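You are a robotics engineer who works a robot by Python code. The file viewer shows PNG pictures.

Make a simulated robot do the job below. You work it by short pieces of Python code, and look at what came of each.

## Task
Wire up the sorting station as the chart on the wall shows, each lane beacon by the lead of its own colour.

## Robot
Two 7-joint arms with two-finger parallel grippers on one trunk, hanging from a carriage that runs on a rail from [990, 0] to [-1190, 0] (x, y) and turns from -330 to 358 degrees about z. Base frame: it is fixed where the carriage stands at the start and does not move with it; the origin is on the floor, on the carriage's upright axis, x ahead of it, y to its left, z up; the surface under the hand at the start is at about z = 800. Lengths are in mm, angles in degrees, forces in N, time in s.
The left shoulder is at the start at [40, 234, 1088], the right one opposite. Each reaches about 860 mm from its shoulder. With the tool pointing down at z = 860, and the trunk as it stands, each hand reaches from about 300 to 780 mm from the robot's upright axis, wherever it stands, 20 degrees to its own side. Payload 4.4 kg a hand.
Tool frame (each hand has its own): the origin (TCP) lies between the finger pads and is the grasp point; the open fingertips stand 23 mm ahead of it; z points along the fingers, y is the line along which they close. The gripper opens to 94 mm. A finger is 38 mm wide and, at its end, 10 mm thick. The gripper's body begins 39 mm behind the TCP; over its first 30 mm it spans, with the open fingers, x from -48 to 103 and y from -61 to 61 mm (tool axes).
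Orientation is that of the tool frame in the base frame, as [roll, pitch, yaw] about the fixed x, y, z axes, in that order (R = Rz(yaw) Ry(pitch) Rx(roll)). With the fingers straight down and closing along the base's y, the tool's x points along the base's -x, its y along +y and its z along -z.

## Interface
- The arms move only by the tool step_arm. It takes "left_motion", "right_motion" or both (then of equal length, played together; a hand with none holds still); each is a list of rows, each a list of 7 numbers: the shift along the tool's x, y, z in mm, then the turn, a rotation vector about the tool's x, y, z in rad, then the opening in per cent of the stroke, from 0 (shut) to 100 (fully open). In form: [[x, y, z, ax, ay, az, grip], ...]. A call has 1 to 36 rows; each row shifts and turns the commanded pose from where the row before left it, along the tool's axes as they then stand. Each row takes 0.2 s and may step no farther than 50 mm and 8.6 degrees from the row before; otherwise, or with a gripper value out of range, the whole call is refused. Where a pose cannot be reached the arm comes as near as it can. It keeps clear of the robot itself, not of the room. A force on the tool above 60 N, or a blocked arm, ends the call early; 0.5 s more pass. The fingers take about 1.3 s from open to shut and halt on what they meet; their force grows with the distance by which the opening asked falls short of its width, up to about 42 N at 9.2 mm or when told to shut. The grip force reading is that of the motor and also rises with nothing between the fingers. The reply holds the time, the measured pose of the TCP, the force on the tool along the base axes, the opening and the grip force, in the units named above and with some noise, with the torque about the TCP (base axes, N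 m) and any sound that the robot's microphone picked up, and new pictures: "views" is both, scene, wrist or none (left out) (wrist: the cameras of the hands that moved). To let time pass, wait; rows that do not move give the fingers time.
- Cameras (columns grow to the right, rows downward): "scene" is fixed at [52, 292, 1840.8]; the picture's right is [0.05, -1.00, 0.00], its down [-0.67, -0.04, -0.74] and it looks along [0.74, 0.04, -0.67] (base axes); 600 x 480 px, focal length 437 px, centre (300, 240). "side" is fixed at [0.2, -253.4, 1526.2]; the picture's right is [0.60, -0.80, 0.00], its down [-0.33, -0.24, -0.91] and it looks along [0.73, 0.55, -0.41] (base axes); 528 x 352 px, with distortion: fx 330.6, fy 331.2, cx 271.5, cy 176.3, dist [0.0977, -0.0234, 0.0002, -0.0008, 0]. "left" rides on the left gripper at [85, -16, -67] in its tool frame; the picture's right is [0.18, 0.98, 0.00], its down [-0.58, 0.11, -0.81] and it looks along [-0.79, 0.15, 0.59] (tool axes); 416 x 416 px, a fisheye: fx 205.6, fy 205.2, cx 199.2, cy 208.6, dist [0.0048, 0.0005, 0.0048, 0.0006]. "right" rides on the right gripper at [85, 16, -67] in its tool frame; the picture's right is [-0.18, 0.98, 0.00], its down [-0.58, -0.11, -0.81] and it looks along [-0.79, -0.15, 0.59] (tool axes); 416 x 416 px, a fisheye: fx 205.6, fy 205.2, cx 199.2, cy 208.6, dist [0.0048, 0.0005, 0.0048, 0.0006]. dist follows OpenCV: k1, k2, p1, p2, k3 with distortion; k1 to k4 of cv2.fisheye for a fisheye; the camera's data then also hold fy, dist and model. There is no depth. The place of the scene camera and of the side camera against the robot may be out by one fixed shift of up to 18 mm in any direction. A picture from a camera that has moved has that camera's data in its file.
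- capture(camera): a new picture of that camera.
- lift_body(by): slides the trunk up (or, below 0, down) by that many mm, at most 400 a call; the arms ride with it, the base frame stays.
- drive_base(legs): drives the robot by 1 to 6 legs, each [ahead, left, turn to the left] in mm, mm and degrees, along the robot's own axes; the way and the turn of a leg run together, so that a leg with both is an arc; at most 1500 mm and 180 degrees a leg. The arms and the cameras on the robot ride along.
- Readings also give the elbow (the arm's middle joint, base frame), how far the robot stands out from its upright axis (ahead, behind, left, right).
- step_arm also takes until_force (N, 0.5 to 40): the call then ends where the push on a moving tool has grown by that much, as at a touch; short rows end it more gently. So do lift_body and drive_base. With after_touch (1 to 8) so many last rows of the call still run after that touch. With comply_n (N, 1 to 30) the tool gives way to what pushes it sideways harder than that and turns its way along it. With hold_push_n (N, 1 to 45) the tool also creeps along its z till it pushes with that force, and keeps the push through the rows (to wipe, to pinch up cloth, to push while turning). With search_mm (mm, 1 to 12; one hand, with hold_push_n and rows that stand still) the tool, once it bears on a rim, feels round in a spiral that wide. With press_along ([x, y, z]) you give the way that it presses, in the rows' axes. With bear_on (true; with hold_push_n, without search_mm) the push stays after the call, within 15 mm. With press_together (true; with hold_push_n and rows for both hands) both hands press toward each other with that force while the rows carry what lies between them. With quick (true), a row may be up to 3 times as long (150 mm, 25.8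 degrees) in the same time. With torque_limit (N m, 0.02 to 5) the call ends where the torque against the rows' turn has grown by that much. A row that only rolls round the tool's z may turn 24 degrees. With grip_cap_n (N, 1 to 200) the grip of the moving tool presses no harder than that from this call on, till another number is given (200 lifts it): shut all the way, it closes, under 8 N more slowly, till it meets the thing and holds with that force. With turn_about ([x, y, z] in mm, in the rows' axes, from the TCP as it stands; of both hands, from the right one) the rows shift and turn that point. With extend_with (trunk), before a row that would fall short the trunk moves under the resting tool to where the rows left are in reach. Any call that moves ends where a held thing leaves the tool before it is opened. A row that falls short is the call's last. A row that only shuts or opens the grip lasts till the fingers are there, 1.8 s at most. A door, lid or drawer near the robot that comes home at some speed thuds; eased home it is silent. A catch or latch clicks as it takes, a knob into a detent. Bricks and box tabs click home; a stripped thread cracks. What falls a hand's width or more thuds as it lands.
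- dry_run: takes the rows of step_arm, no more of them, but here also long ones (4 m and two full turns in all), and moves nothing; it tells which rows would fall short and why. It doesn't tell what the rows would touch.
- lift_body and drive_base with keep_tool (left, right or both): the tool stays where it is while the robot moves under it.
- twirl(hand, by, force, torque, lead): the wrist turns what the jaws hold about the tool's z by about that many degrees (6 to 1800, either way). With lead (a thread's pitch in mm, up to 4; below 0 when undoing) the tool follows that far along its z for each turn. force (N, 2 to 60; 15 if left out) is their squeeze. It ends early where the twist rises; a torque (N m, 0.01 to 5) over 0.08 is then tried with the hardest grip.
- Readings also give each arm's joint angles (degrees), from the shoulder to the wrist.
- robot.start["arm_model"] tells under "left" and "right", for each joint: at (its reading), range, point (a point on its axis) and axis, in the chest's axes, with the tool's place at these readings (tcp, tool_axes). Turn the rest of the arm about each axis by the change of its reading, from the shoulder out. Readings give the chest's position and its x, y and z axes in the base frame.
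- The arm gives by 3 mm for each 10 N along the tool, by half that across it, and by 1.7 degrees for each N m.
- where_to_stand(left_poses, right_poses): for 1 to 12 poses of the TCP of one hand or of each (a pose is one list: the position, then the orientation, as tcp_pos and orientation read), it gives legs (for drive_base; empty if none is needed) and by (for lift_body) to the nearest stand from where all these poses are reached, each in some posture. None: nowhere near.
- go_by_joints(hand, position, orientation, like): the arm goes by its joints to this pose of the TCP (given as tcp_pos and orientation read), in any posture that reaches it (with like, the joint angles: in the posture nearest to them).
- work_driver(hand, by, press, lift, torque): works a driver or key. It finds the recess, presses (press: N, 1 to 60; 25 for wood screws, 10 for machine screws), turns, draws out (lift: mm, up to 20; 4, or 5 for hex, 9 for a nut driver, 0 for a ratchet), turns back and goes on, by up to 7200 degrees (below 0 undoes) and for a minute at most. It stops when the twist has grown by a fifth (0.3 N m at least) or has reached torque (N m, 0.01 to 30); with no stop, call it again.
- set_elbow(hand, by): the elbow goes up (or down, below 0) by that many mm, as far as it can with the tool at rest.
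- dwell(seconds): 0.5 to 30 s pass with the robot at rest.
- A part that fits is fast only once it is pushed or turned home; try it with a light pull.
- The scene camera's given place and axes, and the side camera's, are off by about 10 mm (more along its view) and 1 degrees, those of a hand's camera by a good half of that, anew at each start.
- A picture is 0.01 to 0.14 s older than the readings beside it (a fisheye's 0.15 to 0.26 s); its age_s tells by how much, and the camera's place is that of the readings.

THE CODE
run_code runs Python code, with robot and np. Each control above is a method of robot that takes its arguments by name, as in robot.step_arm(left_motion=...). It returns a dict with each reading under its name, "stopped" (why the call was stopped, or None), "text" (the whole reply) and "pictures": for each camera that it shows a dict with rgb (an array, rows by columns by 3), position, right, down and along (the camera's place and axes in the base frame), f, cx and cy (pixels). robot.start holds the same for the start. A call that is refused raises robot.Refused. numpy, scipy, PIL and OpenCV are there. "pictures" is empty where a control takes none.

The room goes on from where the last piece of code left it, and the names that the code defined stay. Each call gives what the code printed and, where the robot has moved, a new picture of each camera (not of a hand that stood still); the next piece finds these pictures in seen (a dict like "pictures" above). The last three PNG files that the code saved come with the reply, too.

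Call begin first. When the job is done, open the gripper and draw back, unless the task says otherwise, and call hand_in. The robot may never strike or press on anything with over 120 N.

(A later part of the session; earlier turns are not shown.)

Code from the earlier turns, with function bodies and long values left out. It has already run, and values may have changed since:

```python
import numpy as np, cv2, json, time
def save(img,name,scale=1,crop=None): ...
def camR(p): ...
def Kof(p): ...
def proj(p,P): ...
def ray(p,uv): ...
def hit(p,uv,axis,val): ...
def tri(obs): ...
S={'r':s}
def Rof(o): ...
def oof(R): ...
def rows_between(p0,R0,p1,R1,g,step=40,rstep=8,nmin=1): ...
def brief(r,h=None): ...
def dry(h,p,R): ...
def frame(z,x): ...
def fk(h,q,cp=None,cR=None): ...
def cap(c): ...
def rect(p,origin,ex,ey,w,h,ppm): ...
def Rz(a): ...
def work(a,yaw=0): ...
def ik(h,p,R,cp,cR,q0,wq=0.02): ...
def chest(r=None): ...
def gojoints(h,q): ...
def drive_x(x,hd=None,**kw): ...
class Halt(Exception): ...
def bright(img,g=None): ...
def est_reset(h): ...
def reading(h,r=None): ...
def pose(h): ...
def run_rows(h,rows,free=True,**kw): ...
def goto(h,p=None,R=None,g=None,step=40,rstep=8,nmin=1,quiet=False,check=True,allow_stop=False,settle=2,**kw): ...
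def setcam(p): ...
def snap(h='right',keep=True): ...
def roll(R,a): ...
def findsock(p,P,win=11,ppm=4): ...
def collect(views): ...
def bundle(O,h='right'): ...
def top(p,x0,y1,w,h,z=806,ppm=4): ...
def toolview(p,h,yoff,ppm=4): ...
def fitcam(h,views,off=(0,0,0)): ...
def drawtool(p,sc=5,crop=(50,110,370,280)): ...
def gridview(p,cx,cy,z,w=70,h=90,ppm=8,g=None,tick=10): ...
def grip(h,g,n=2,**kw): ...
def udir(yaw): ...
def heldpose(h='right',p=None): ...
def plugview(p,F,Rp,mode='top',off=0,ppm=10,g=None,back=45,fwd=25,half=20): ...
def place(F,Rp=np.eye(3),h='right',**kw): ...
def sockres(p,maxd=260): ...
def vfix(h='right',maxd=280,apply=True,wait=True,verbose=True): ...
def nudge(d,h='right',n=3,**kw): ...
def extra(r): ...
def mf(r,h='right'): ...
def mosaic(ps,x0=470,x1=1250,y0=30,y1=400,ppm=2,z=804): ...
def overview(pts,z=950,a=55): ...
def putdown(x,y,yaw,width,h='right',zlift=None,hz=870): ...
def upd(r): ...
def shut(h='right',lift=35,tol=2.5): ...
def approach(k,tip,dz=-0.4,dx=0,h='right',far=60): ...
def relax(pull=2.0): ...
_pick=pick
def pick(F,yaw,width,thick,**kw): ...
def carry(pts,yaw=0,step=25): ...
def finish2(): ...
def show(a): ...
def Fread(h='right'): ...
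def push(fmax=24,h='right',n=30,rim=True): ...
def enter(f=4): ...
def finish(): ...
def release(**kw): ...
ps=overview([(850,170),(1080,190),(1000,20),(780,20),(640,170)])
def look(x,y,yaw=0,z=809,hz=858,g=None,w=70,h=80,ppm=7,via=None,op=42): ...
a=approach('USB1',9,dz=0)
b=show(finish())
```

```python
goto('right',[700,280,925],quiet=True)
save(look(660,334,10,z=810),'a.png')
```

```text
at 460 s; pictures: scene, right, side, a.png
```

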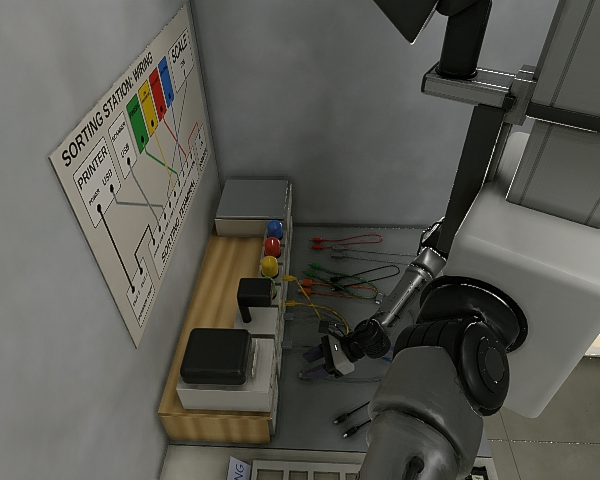

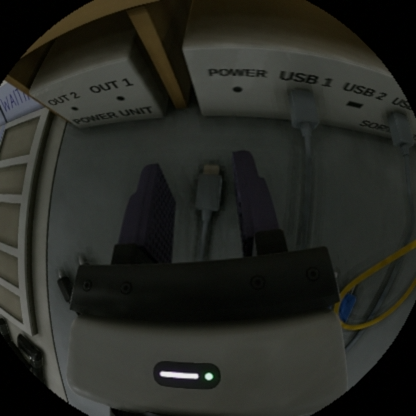

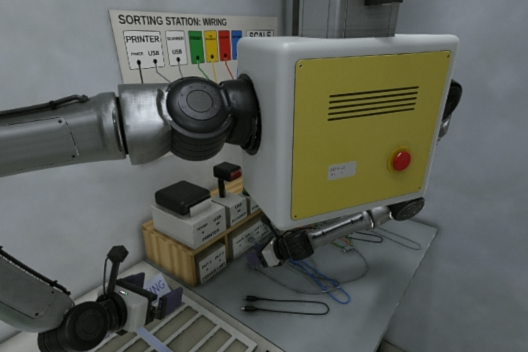

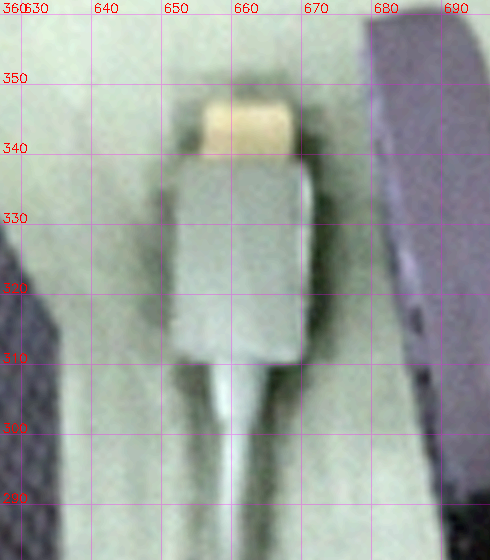

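```python
pick((662.2,339.3),-2.5,18,9,lift=30)
carry([(640,200,845)],yaw=10)
putdown(560,80,25,18)
a=look(508,232,35,z=808);b=look(541,253,33,z=808)
save(np.hstack([a,b]),'a.png')
```

```text
grip width 16.6 [0.3, 0.9, -0.1]
put at [560.03  79.69 806.52] [0.1, -0.5, -0.3]
at 486 s; pictures: scene, right, side, a.png
```

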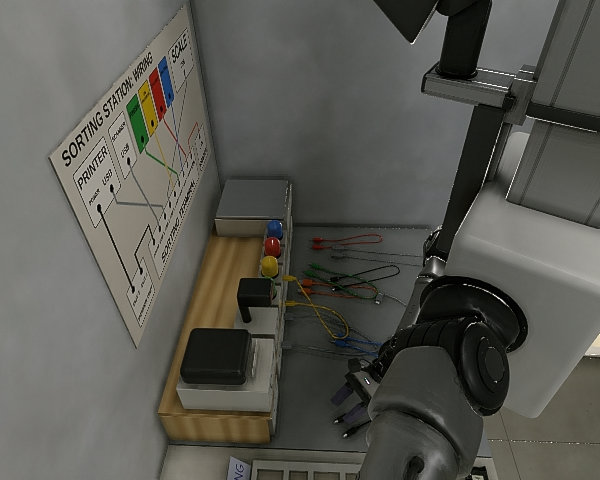

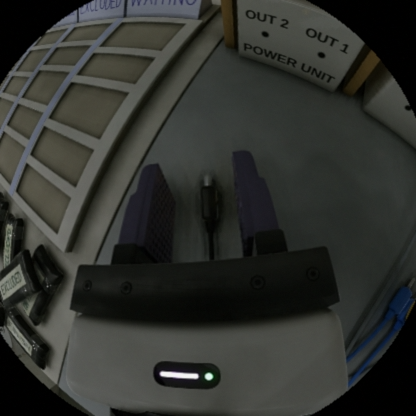

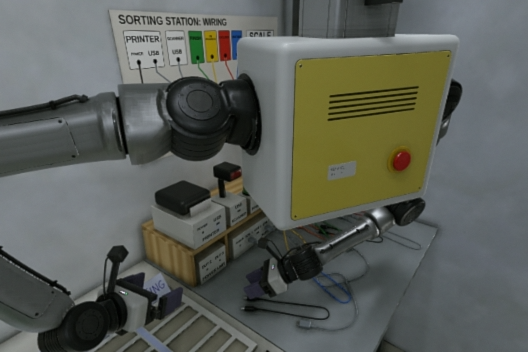

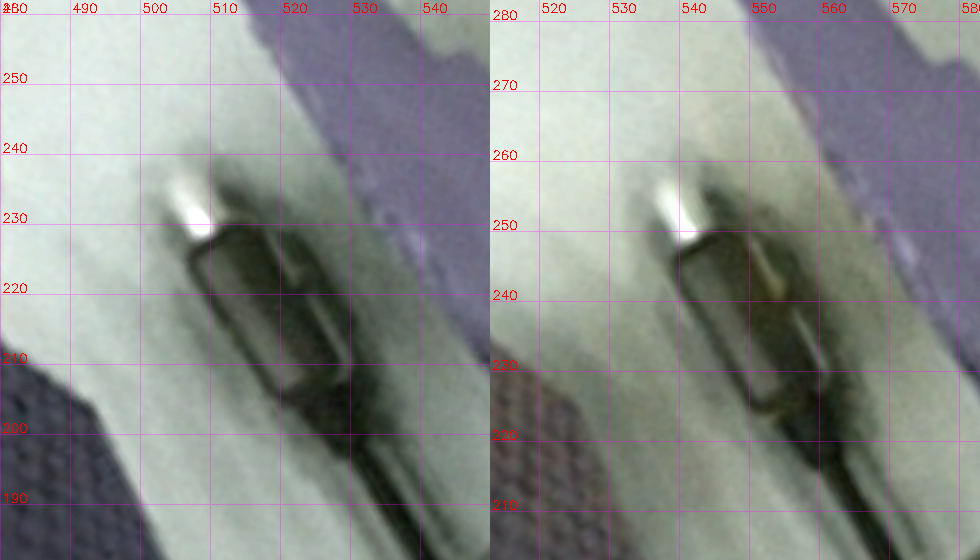

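```python
pick((543.8,247.4),29.5,13,13,back=20.5,lift=35)
carry([(682,300,850)])
a=approach('TPOW',10.5,dz=0)
save(a,'a.png')
```

```text
grip width 11.4 [0.1, 0.6, 0.3]
vfix ['OUT2', 'OUT1', 'TPOW', 'USB2'] [-0.28 -0.35  0.28  0.01  0.04 -0.13] rms 0.36
vfix ['OUT2', 'OUT1', 'USB2'] [ 0.05 -0.45 -0.3  -0.02 -0.02  0.08] rms 0.31
pre [  0.09 -13.74  -0.24] w 11.4
at 504 s; pictures: scene, right, side, a.png
```

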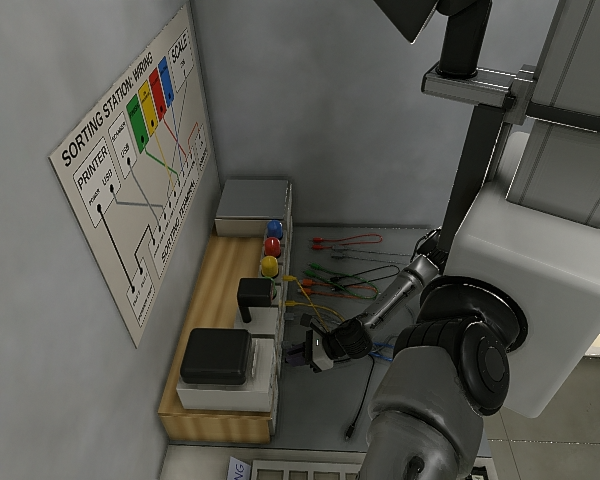

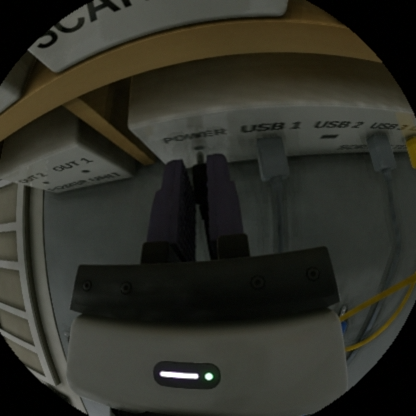

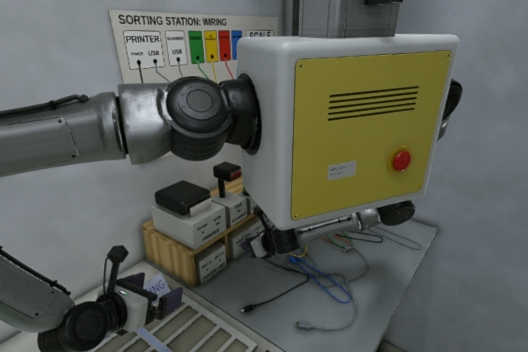

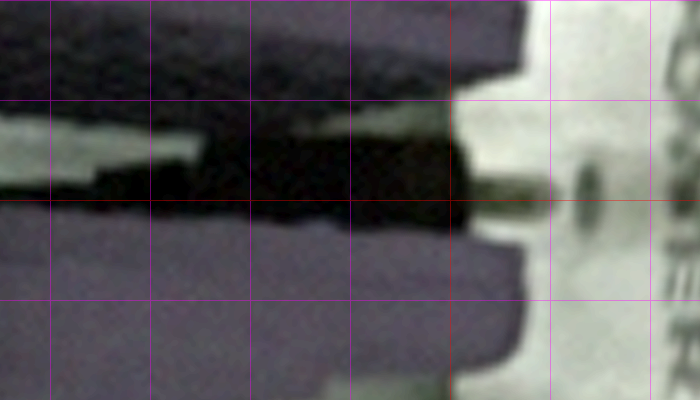

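```python
a=finish()
if a is not None:
    goto('right',[640,260,925],quiet=True)
    b=look(510,228,30,z=808);save(b,'b.png')
save(show(a),'a.png')
```

```text
entered 2.8 [ 0.43 -0.02 -0.3 ]
  heard: snap t 514.8
7.8(1,-3,2) 7.7(0,-5,2) 7.8(1,-5,2) 6.0(1,-8,4) 5.5(0,-9,4) 4.3(0,-10,3) 3.9(0,-12,3) 2.1(0,-9,1) 1.9(1,-11,2) 1.9(1,-12,0)
pull [-0.13  2.07 -4.36] [683.8, 365.1, 864.1] steps 4
held True F-T [ 0.37 -1.27  0.45] [ 0.13  0.82 -3.58]
at 533 s; pictures: scene, right, side, b.png, a.png
```

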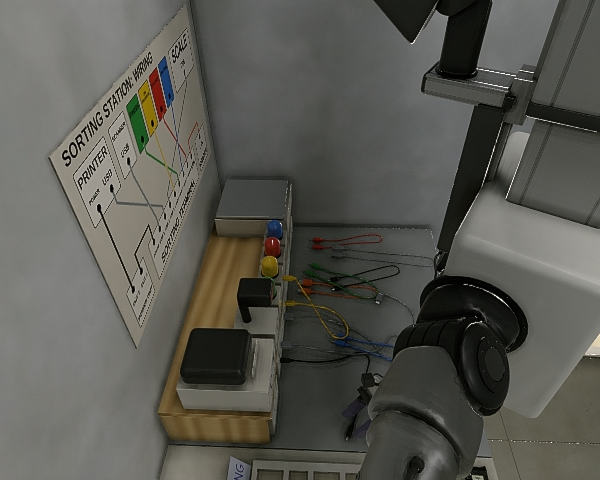

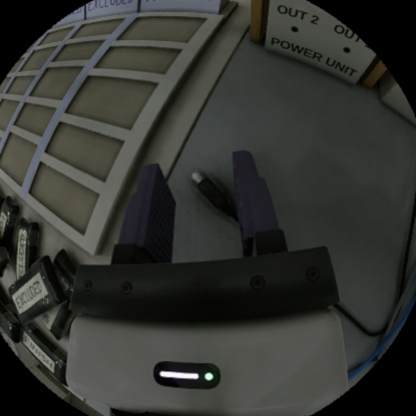

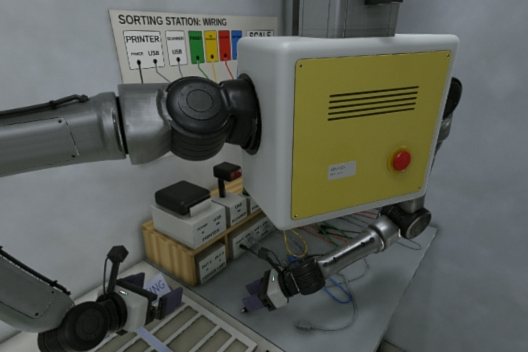

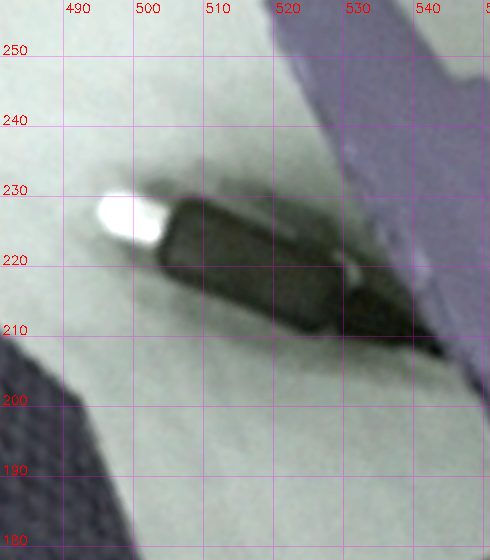

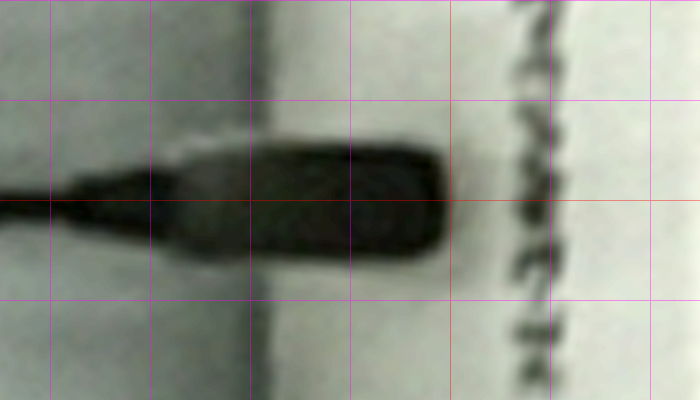

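```python
save(look(505.5,225,70,z=808),'a.png');brief(S['r'],'right')
```

```text
r p [533.5, 216.6, 857.3] o [179.5, -59.9, 160.3] F [0.0, -0.6, 0.0] w 39.8 gf 0.0 el [931.1, 84.6, 1111.5] q [43, 17, -119, 95, -24, -6, -120]
at 536 s; pictures: scene, right, side, a.png
```

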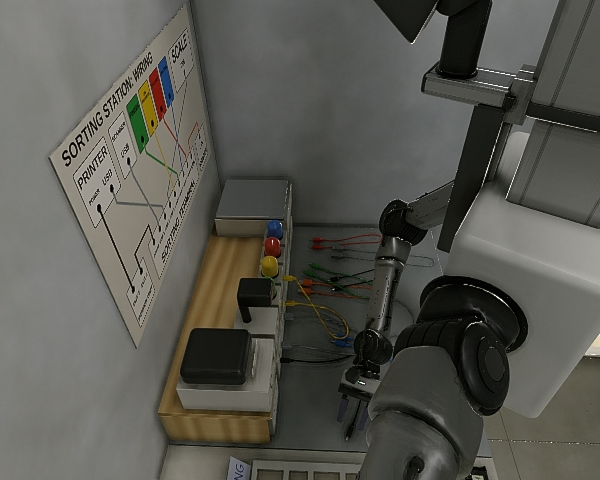

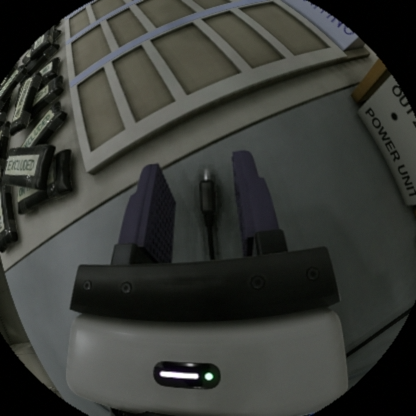

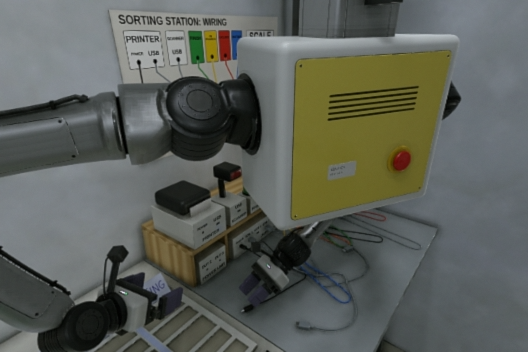

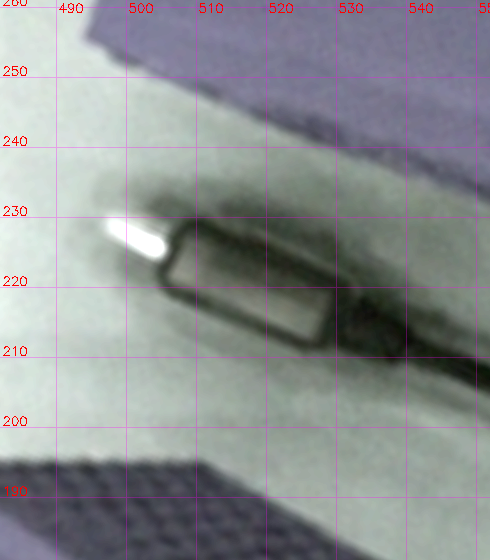

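```python
pick((507.3,224.9),68.8,12.5,12.5,back=20.5,lift=45)
carry([(560,270,860)],yaw=20);carry([(586,310,850)])
a=approach('OUT1',10,dz=0)
b=finish()
if b is not None:
    goto('right',[580,230,925],quiet=True)
    c=look(560,80,25,z=810);save(c,'b.png')
save(np.hstack([a,show(b)]),'a.png')
```

```text
grip width 11.6 [-0.3, 0.3, -0.1]
vfix ['OUT2', 'OUT1'] [ 0.55  0.37 -0.14  0.    0.   -0.07] rms 0.41
vfix ['OUT2'] [ 0.41  0.3  -0.09  0.   -0.01 -0.03] rms 0.28
pre [ -0.21 -13.52  -0.09] w 11.6
entered 1.1 [ 1.5  -0.44  0.75]
  heard: snap t 564.1
8.1(1,-1,1) 7.6(0,-4,3) 6.7(1,-5,4) 5.4(1,-5,2) 4.7(1,-8,3) 4.2(1,-9,4) 4.1(2,-11,3) 3.6(2,-13,4) 1.1(0,-9,2) -0.0(0,-10,2) -0.1(-0,-11,0)
pull [ 0.12  2.03 -5.64] [586.7, 367.3, 865.3] steps 3
held True F-T [ 0.61 -1.09  1.26] [ 0.22  0.37 -3.74]
at 582 s; pictures: scene, right, side, b.png, a.png
```

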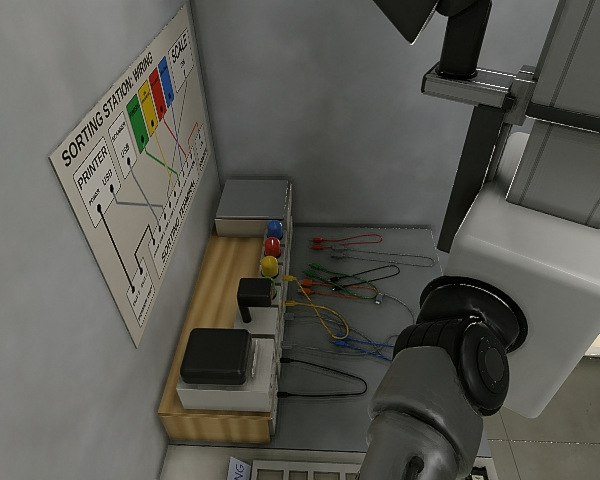

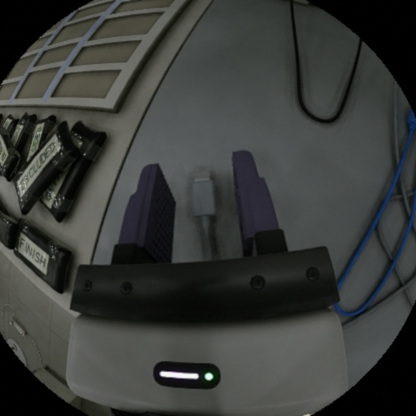

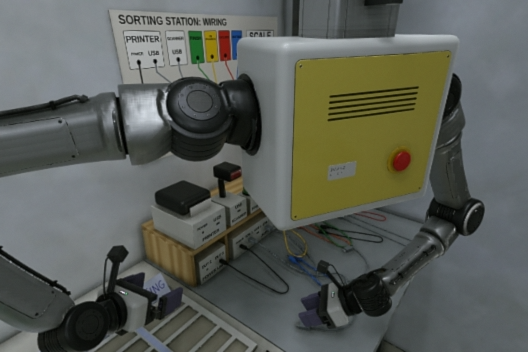

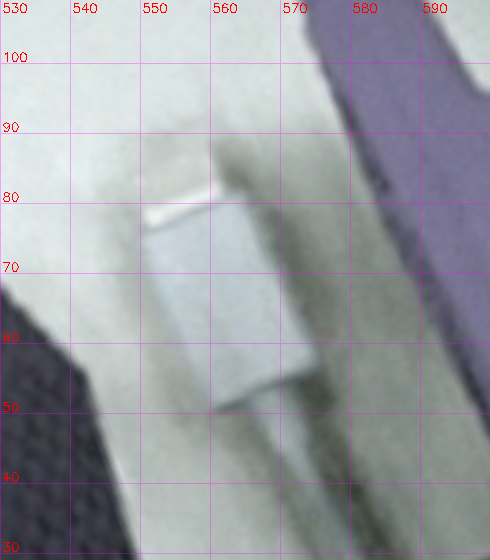

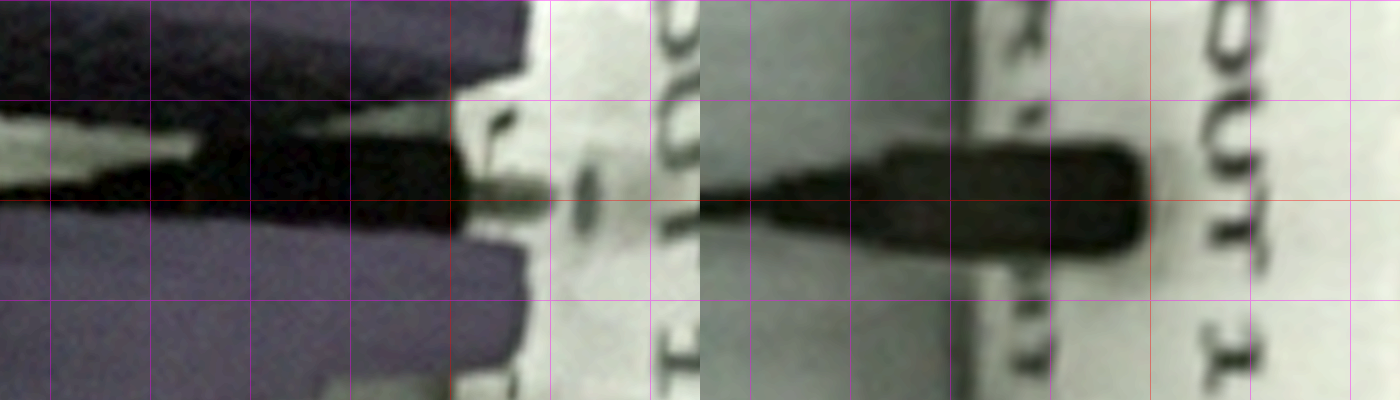

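```python
goto('right',[600,60,930],work(58),quiet=True)
ps=overview([(700,-10),(880,0),(780,130)],z=930)
save(mosaic(ps,x0=600,x1=1020,y0=-80,y1=330,ppm=2.6),'a.png')
```

```text
at 590 s; pictures: scene, right, side, a.png
```

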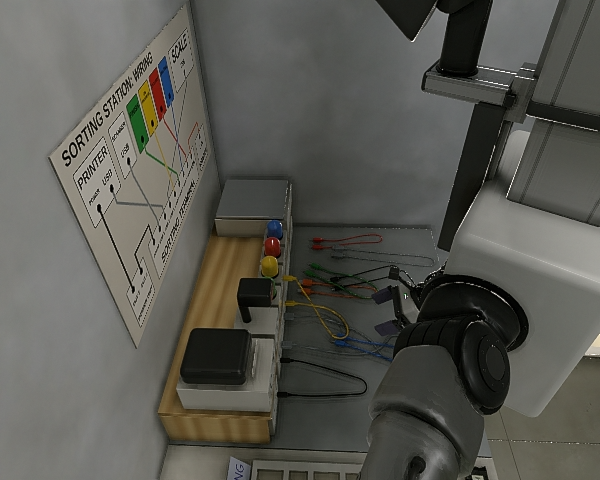

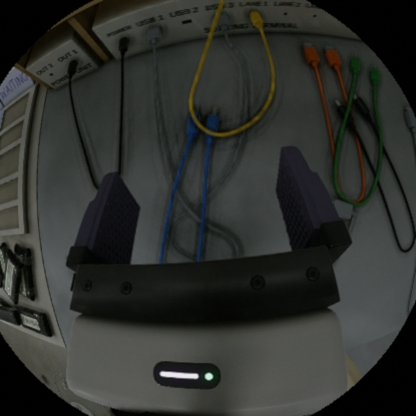

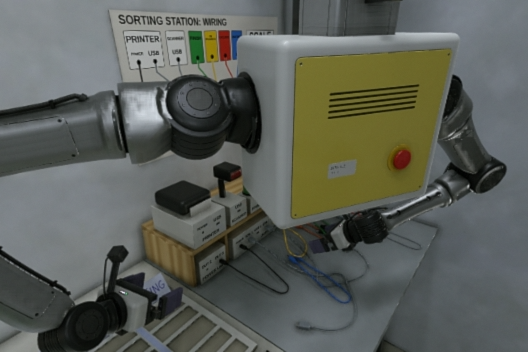

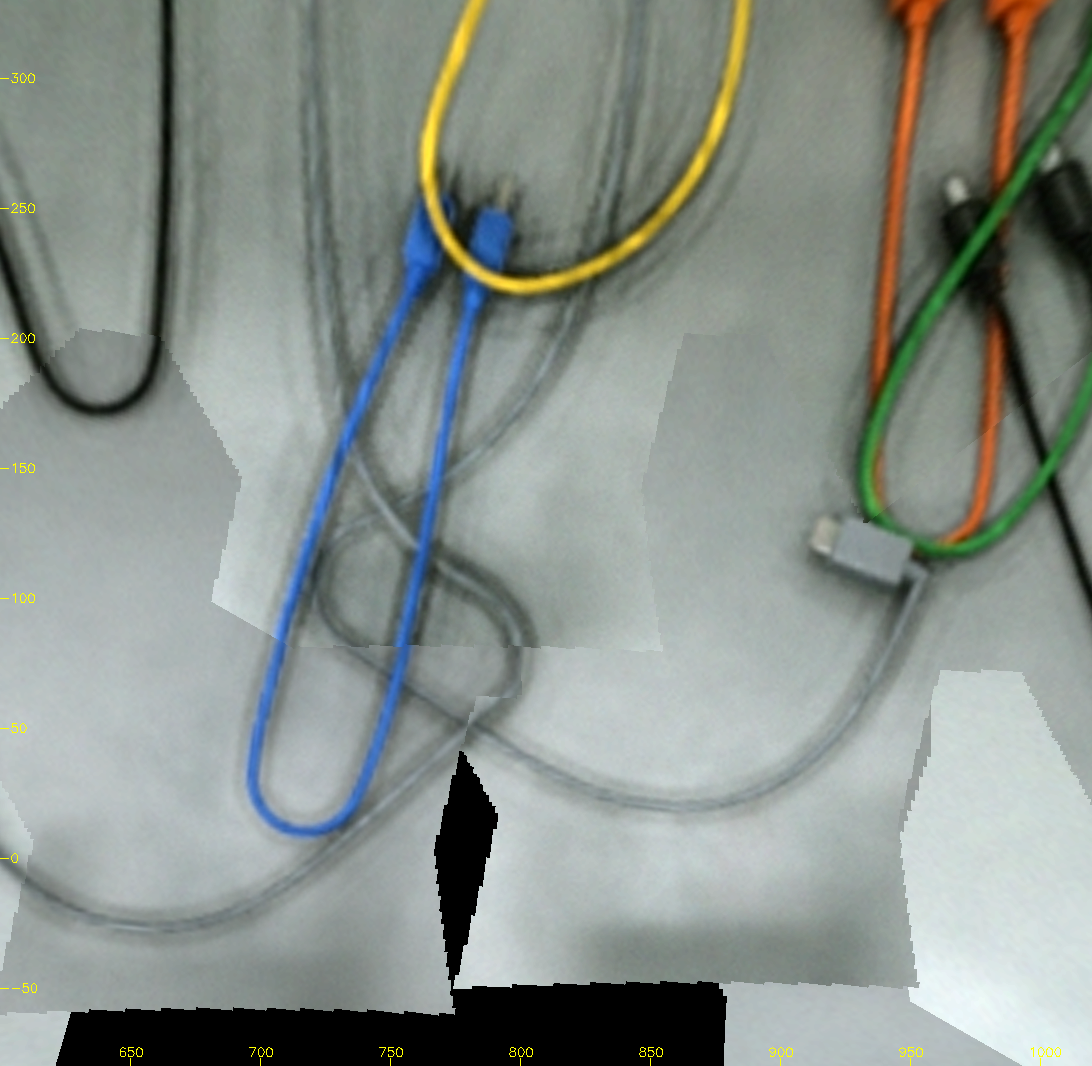

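```python
save(look(770,215,-10,z=803.5,w=100,h=100,ppm=6,hz=875,op=30),'a.png')
```

```text
at 594 s; pictures: scene, right, side, a.png
```

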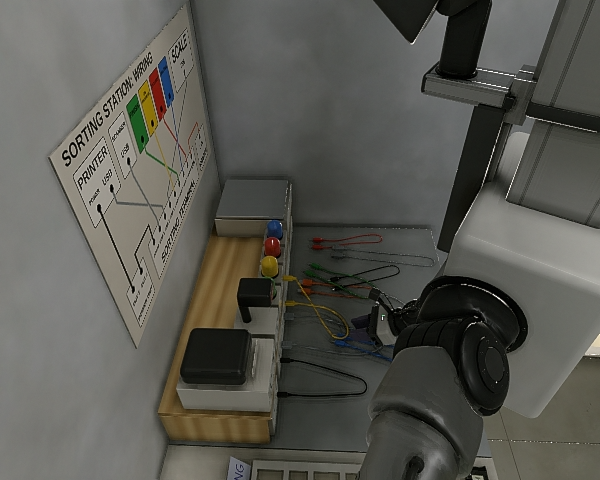

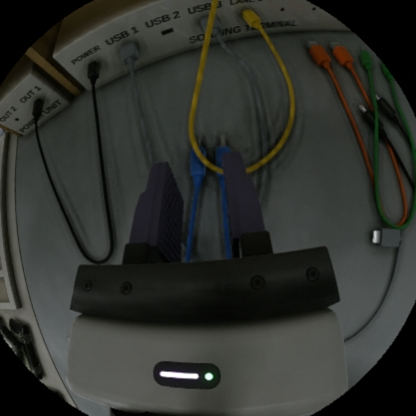

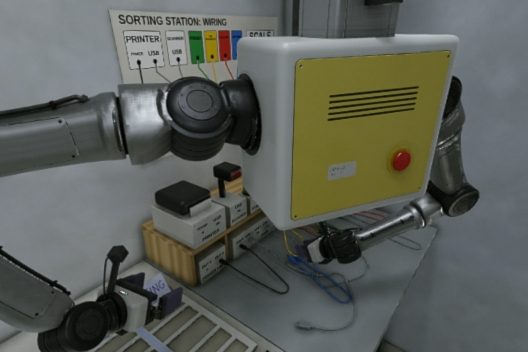

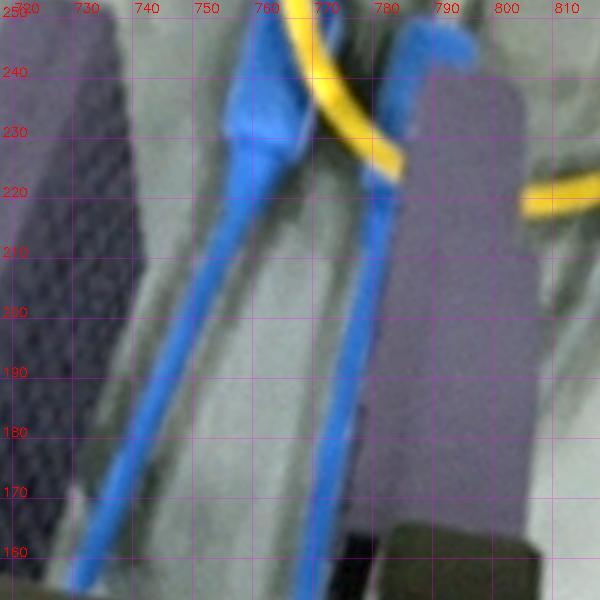

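```python
def drag(pt,yaw,path,extra=8,dz=4,tol=1.5):
    _pick(pt,yaw,3.6,6,back=0,extra=extra,lift=dz,tol=tol)
    z=heldpose()[0][2]
    for x,y,yw in path:
        r=place([x,y,z],Rz(yw),step=12,quiet=True,until_force=3)
    place([x,y,z-dz+0.5],Rz(yw),quiet=True)
    grip('right',14,3);p,R=pose('right');goto('right',[p[0],p[1],880],step=12,quiet=True)
drag((776.3,191),-12,[(790,165,0),(860,130,15),(885,60,5)])
a=look(870,110,10,z=808.5,w=120,h=120,ppm=4)
b=look(752,215,-20,z=804,w=120,h=120,ppm=4,hz=875,op=40)
save(np.hstack([a,b]),'a.png')
```

```text
grip width 2.1 [1.0, 0.3, -0.3]
at 619 s; pictures: scene, right, side, a.png
```

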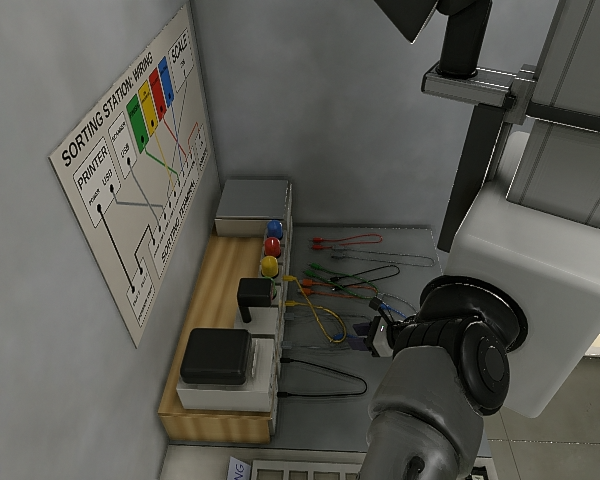

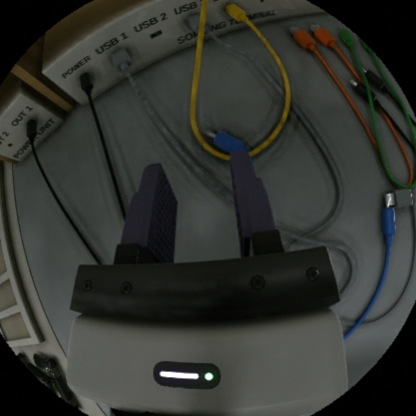

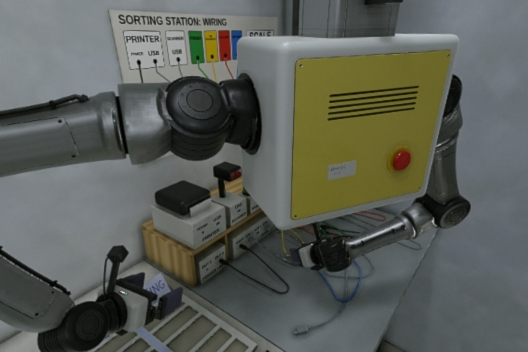

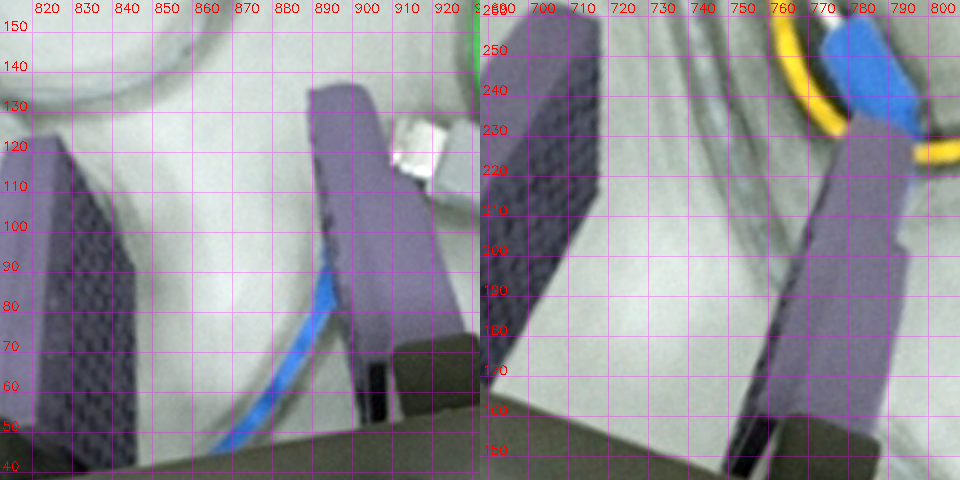

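```python
goto('right',[750,150,935],work(58),quiet=True)
ps=overview([(820,130),(900,0),(700,-10)],z=935)
save(mosaic(ps,x0=520,x1=1020,y0=-80,y1=400,ppm=2.4),'a.png')
```

```text
at 627 s; pictures: scene, right, side, a.png
```

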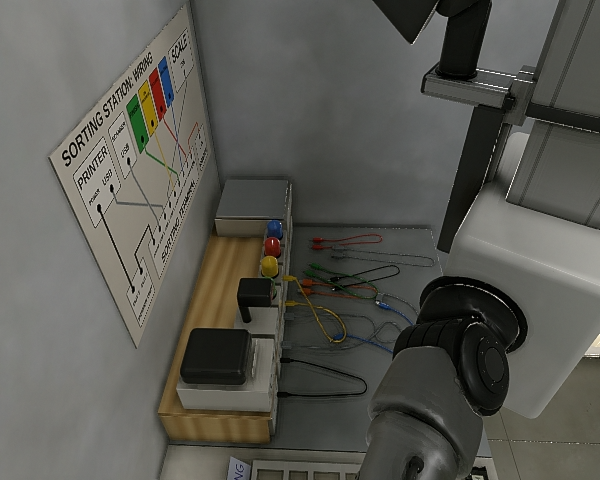

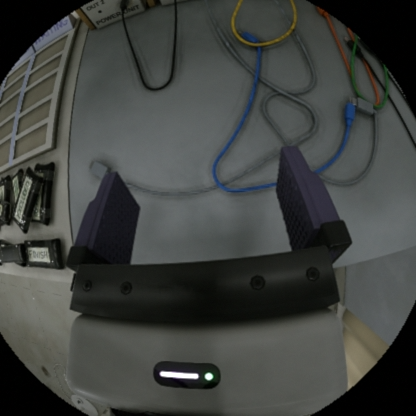

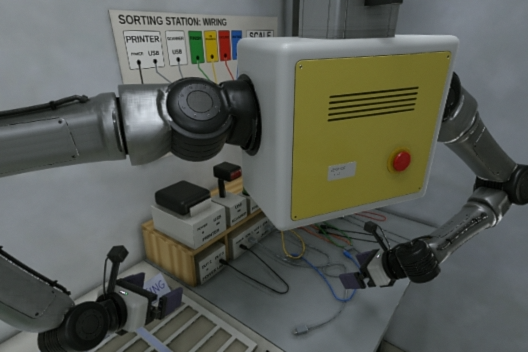

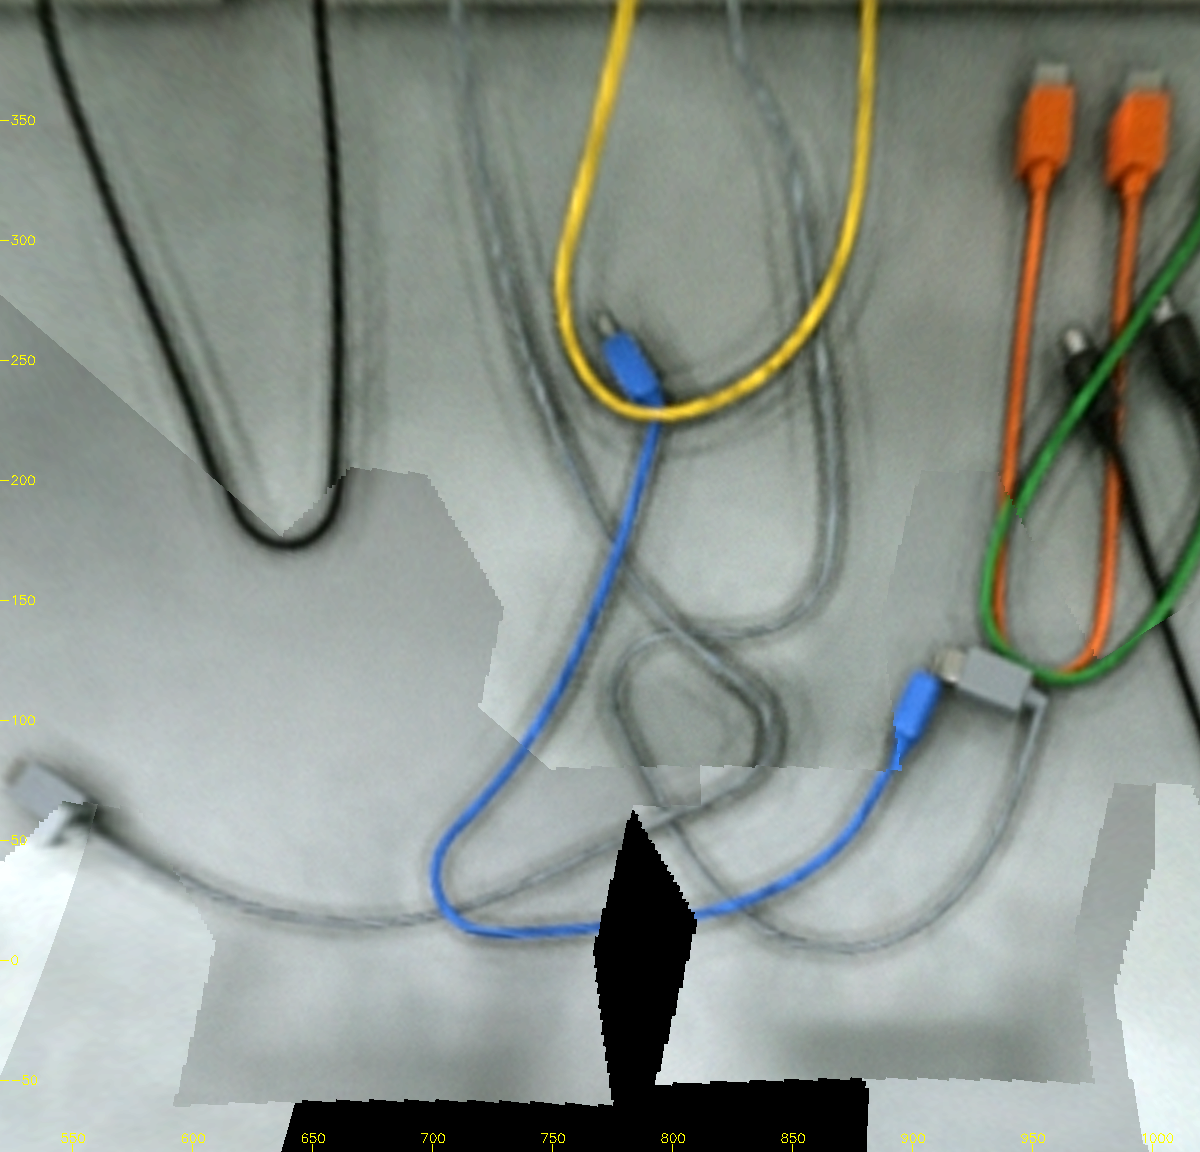

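```python
def look2(x,y,yaw=0,z=804,w=100,h=100,ppm=5,hz=905):
    R=work(60,yaw);P=np.array([x,y,0.])-udir(yaw)*35;P[2]=hz
    p0,_=pose('right')
    if p0[2]<hz-3: goto('right',[p0[0],p0[1],hz],quiet=True)
    goto('right',P,R,g=80,quiet=True);grip('right',80,2);p=vfix(verbose=False);S['look']=p
    return gridview(p,x,y,z,w,h,ppm)
save(look2(758,128,-25),'a.png')
```

```text
at 629 s; pictures: scene, right, side, a.png
```

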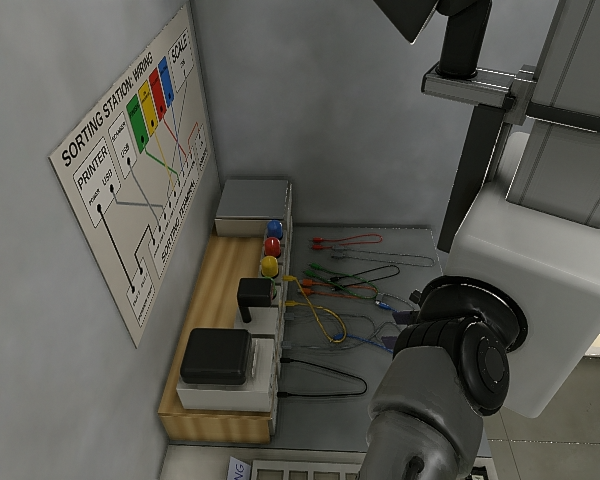

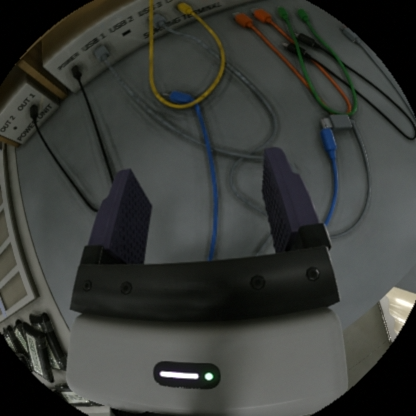

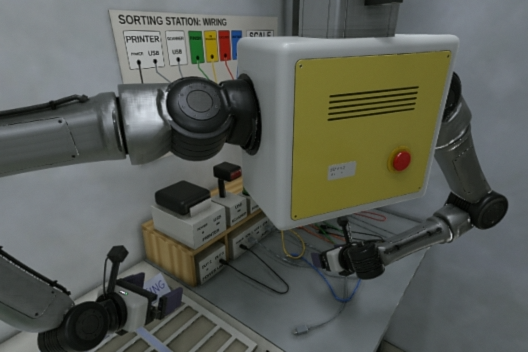

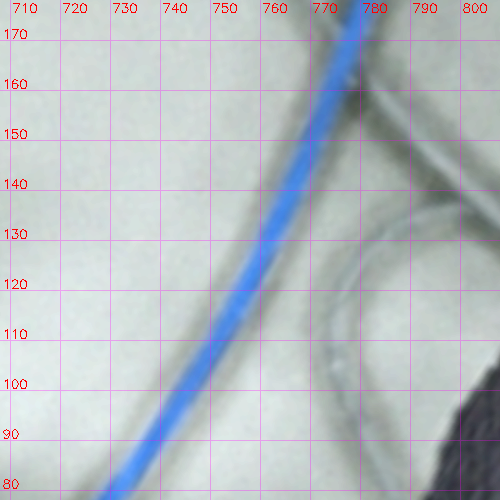

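```python
drag((753,113),-30,[(700,75,-35),(640,25,-35)],dz=15)
ps=overview([(700,20),(900,20)],z=935)
save(mosaic(ps,x0=520,x1=1020,y0=-40,y1=330,ppm=2),'a.png')
```

```text
grip width 2.0 [0.0, 0.5, -0.2]
at 652 s; pictures: scene, right, side, a.png
```

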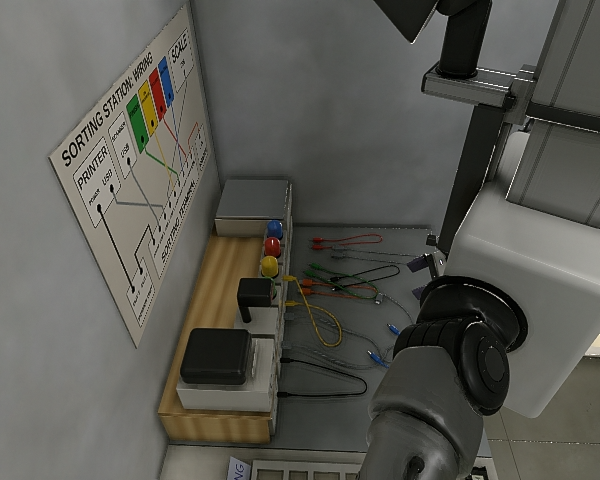

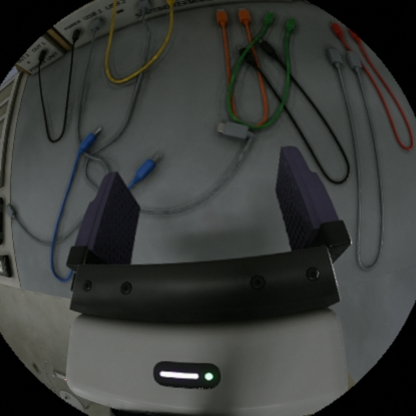

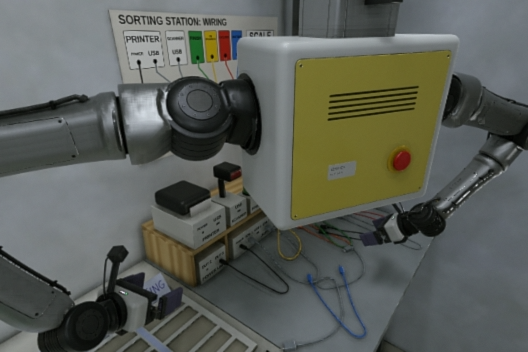

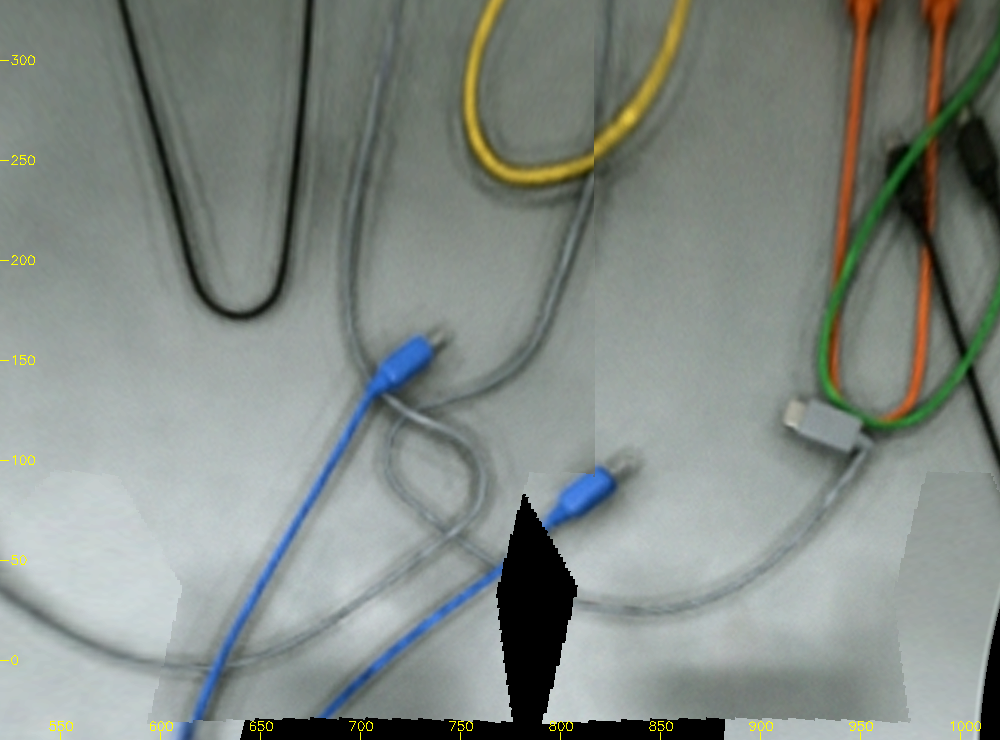

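```python
print('grey1 plug',hit(seen['side'],[290,345],2,812))
goto('right',[1120,200,930],work(60),quiet=True);p=vfix(verbose=False)
w=bright(gridview(p,1220,300,802,160,220,3,tick=20))
a=look(1118,252,-3,z=810)
save(w,'a.png');save(a,'b.png')
```

```text
grey1 plug [[497.62  63.08 812.  ]]
at 659 s; pictures: scene, right, side, a.png, b.png
```

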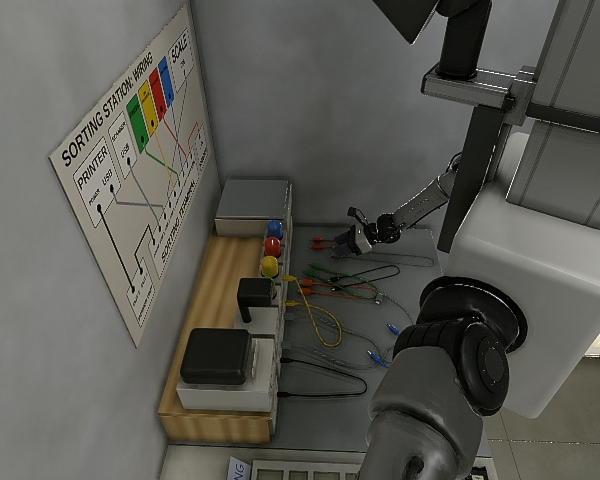

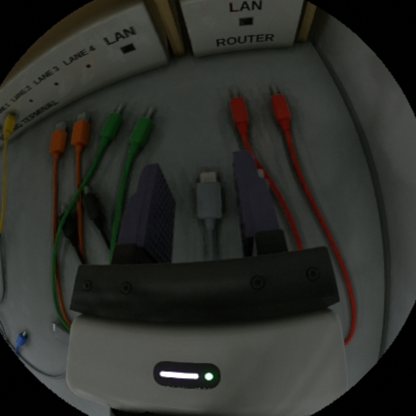

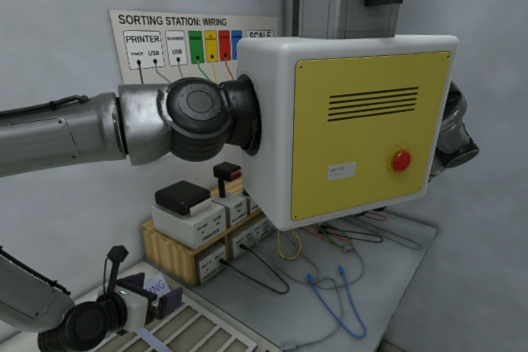

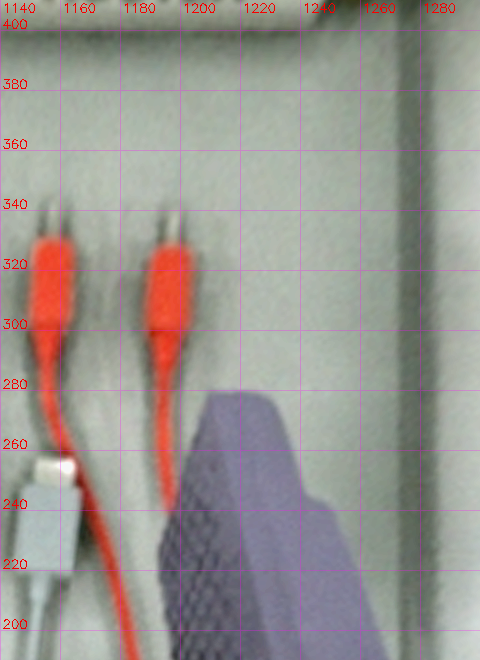

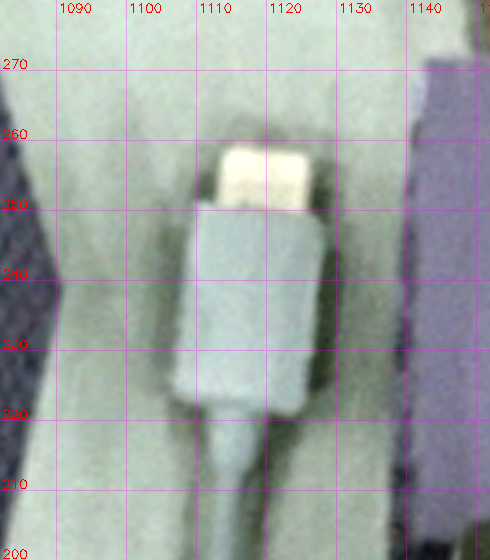

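```python
pick((1119.3,250.2),-6,18,9,lift=40)
carry([(1080,230,960),(740,190,960),(735,230,900),(735,350,885)])
p=vfix();save(bright(p['rgb']),'a.png',2)
```

```text
grip width 16.9 [-0.4, -0.6, 0.3]
vfix ['USB2'] [-0.76 -0.58 -0.41 -0.05  0.05  0.02] rms 0.59
at 695 s; pictures: scene, right, side, a.png
```

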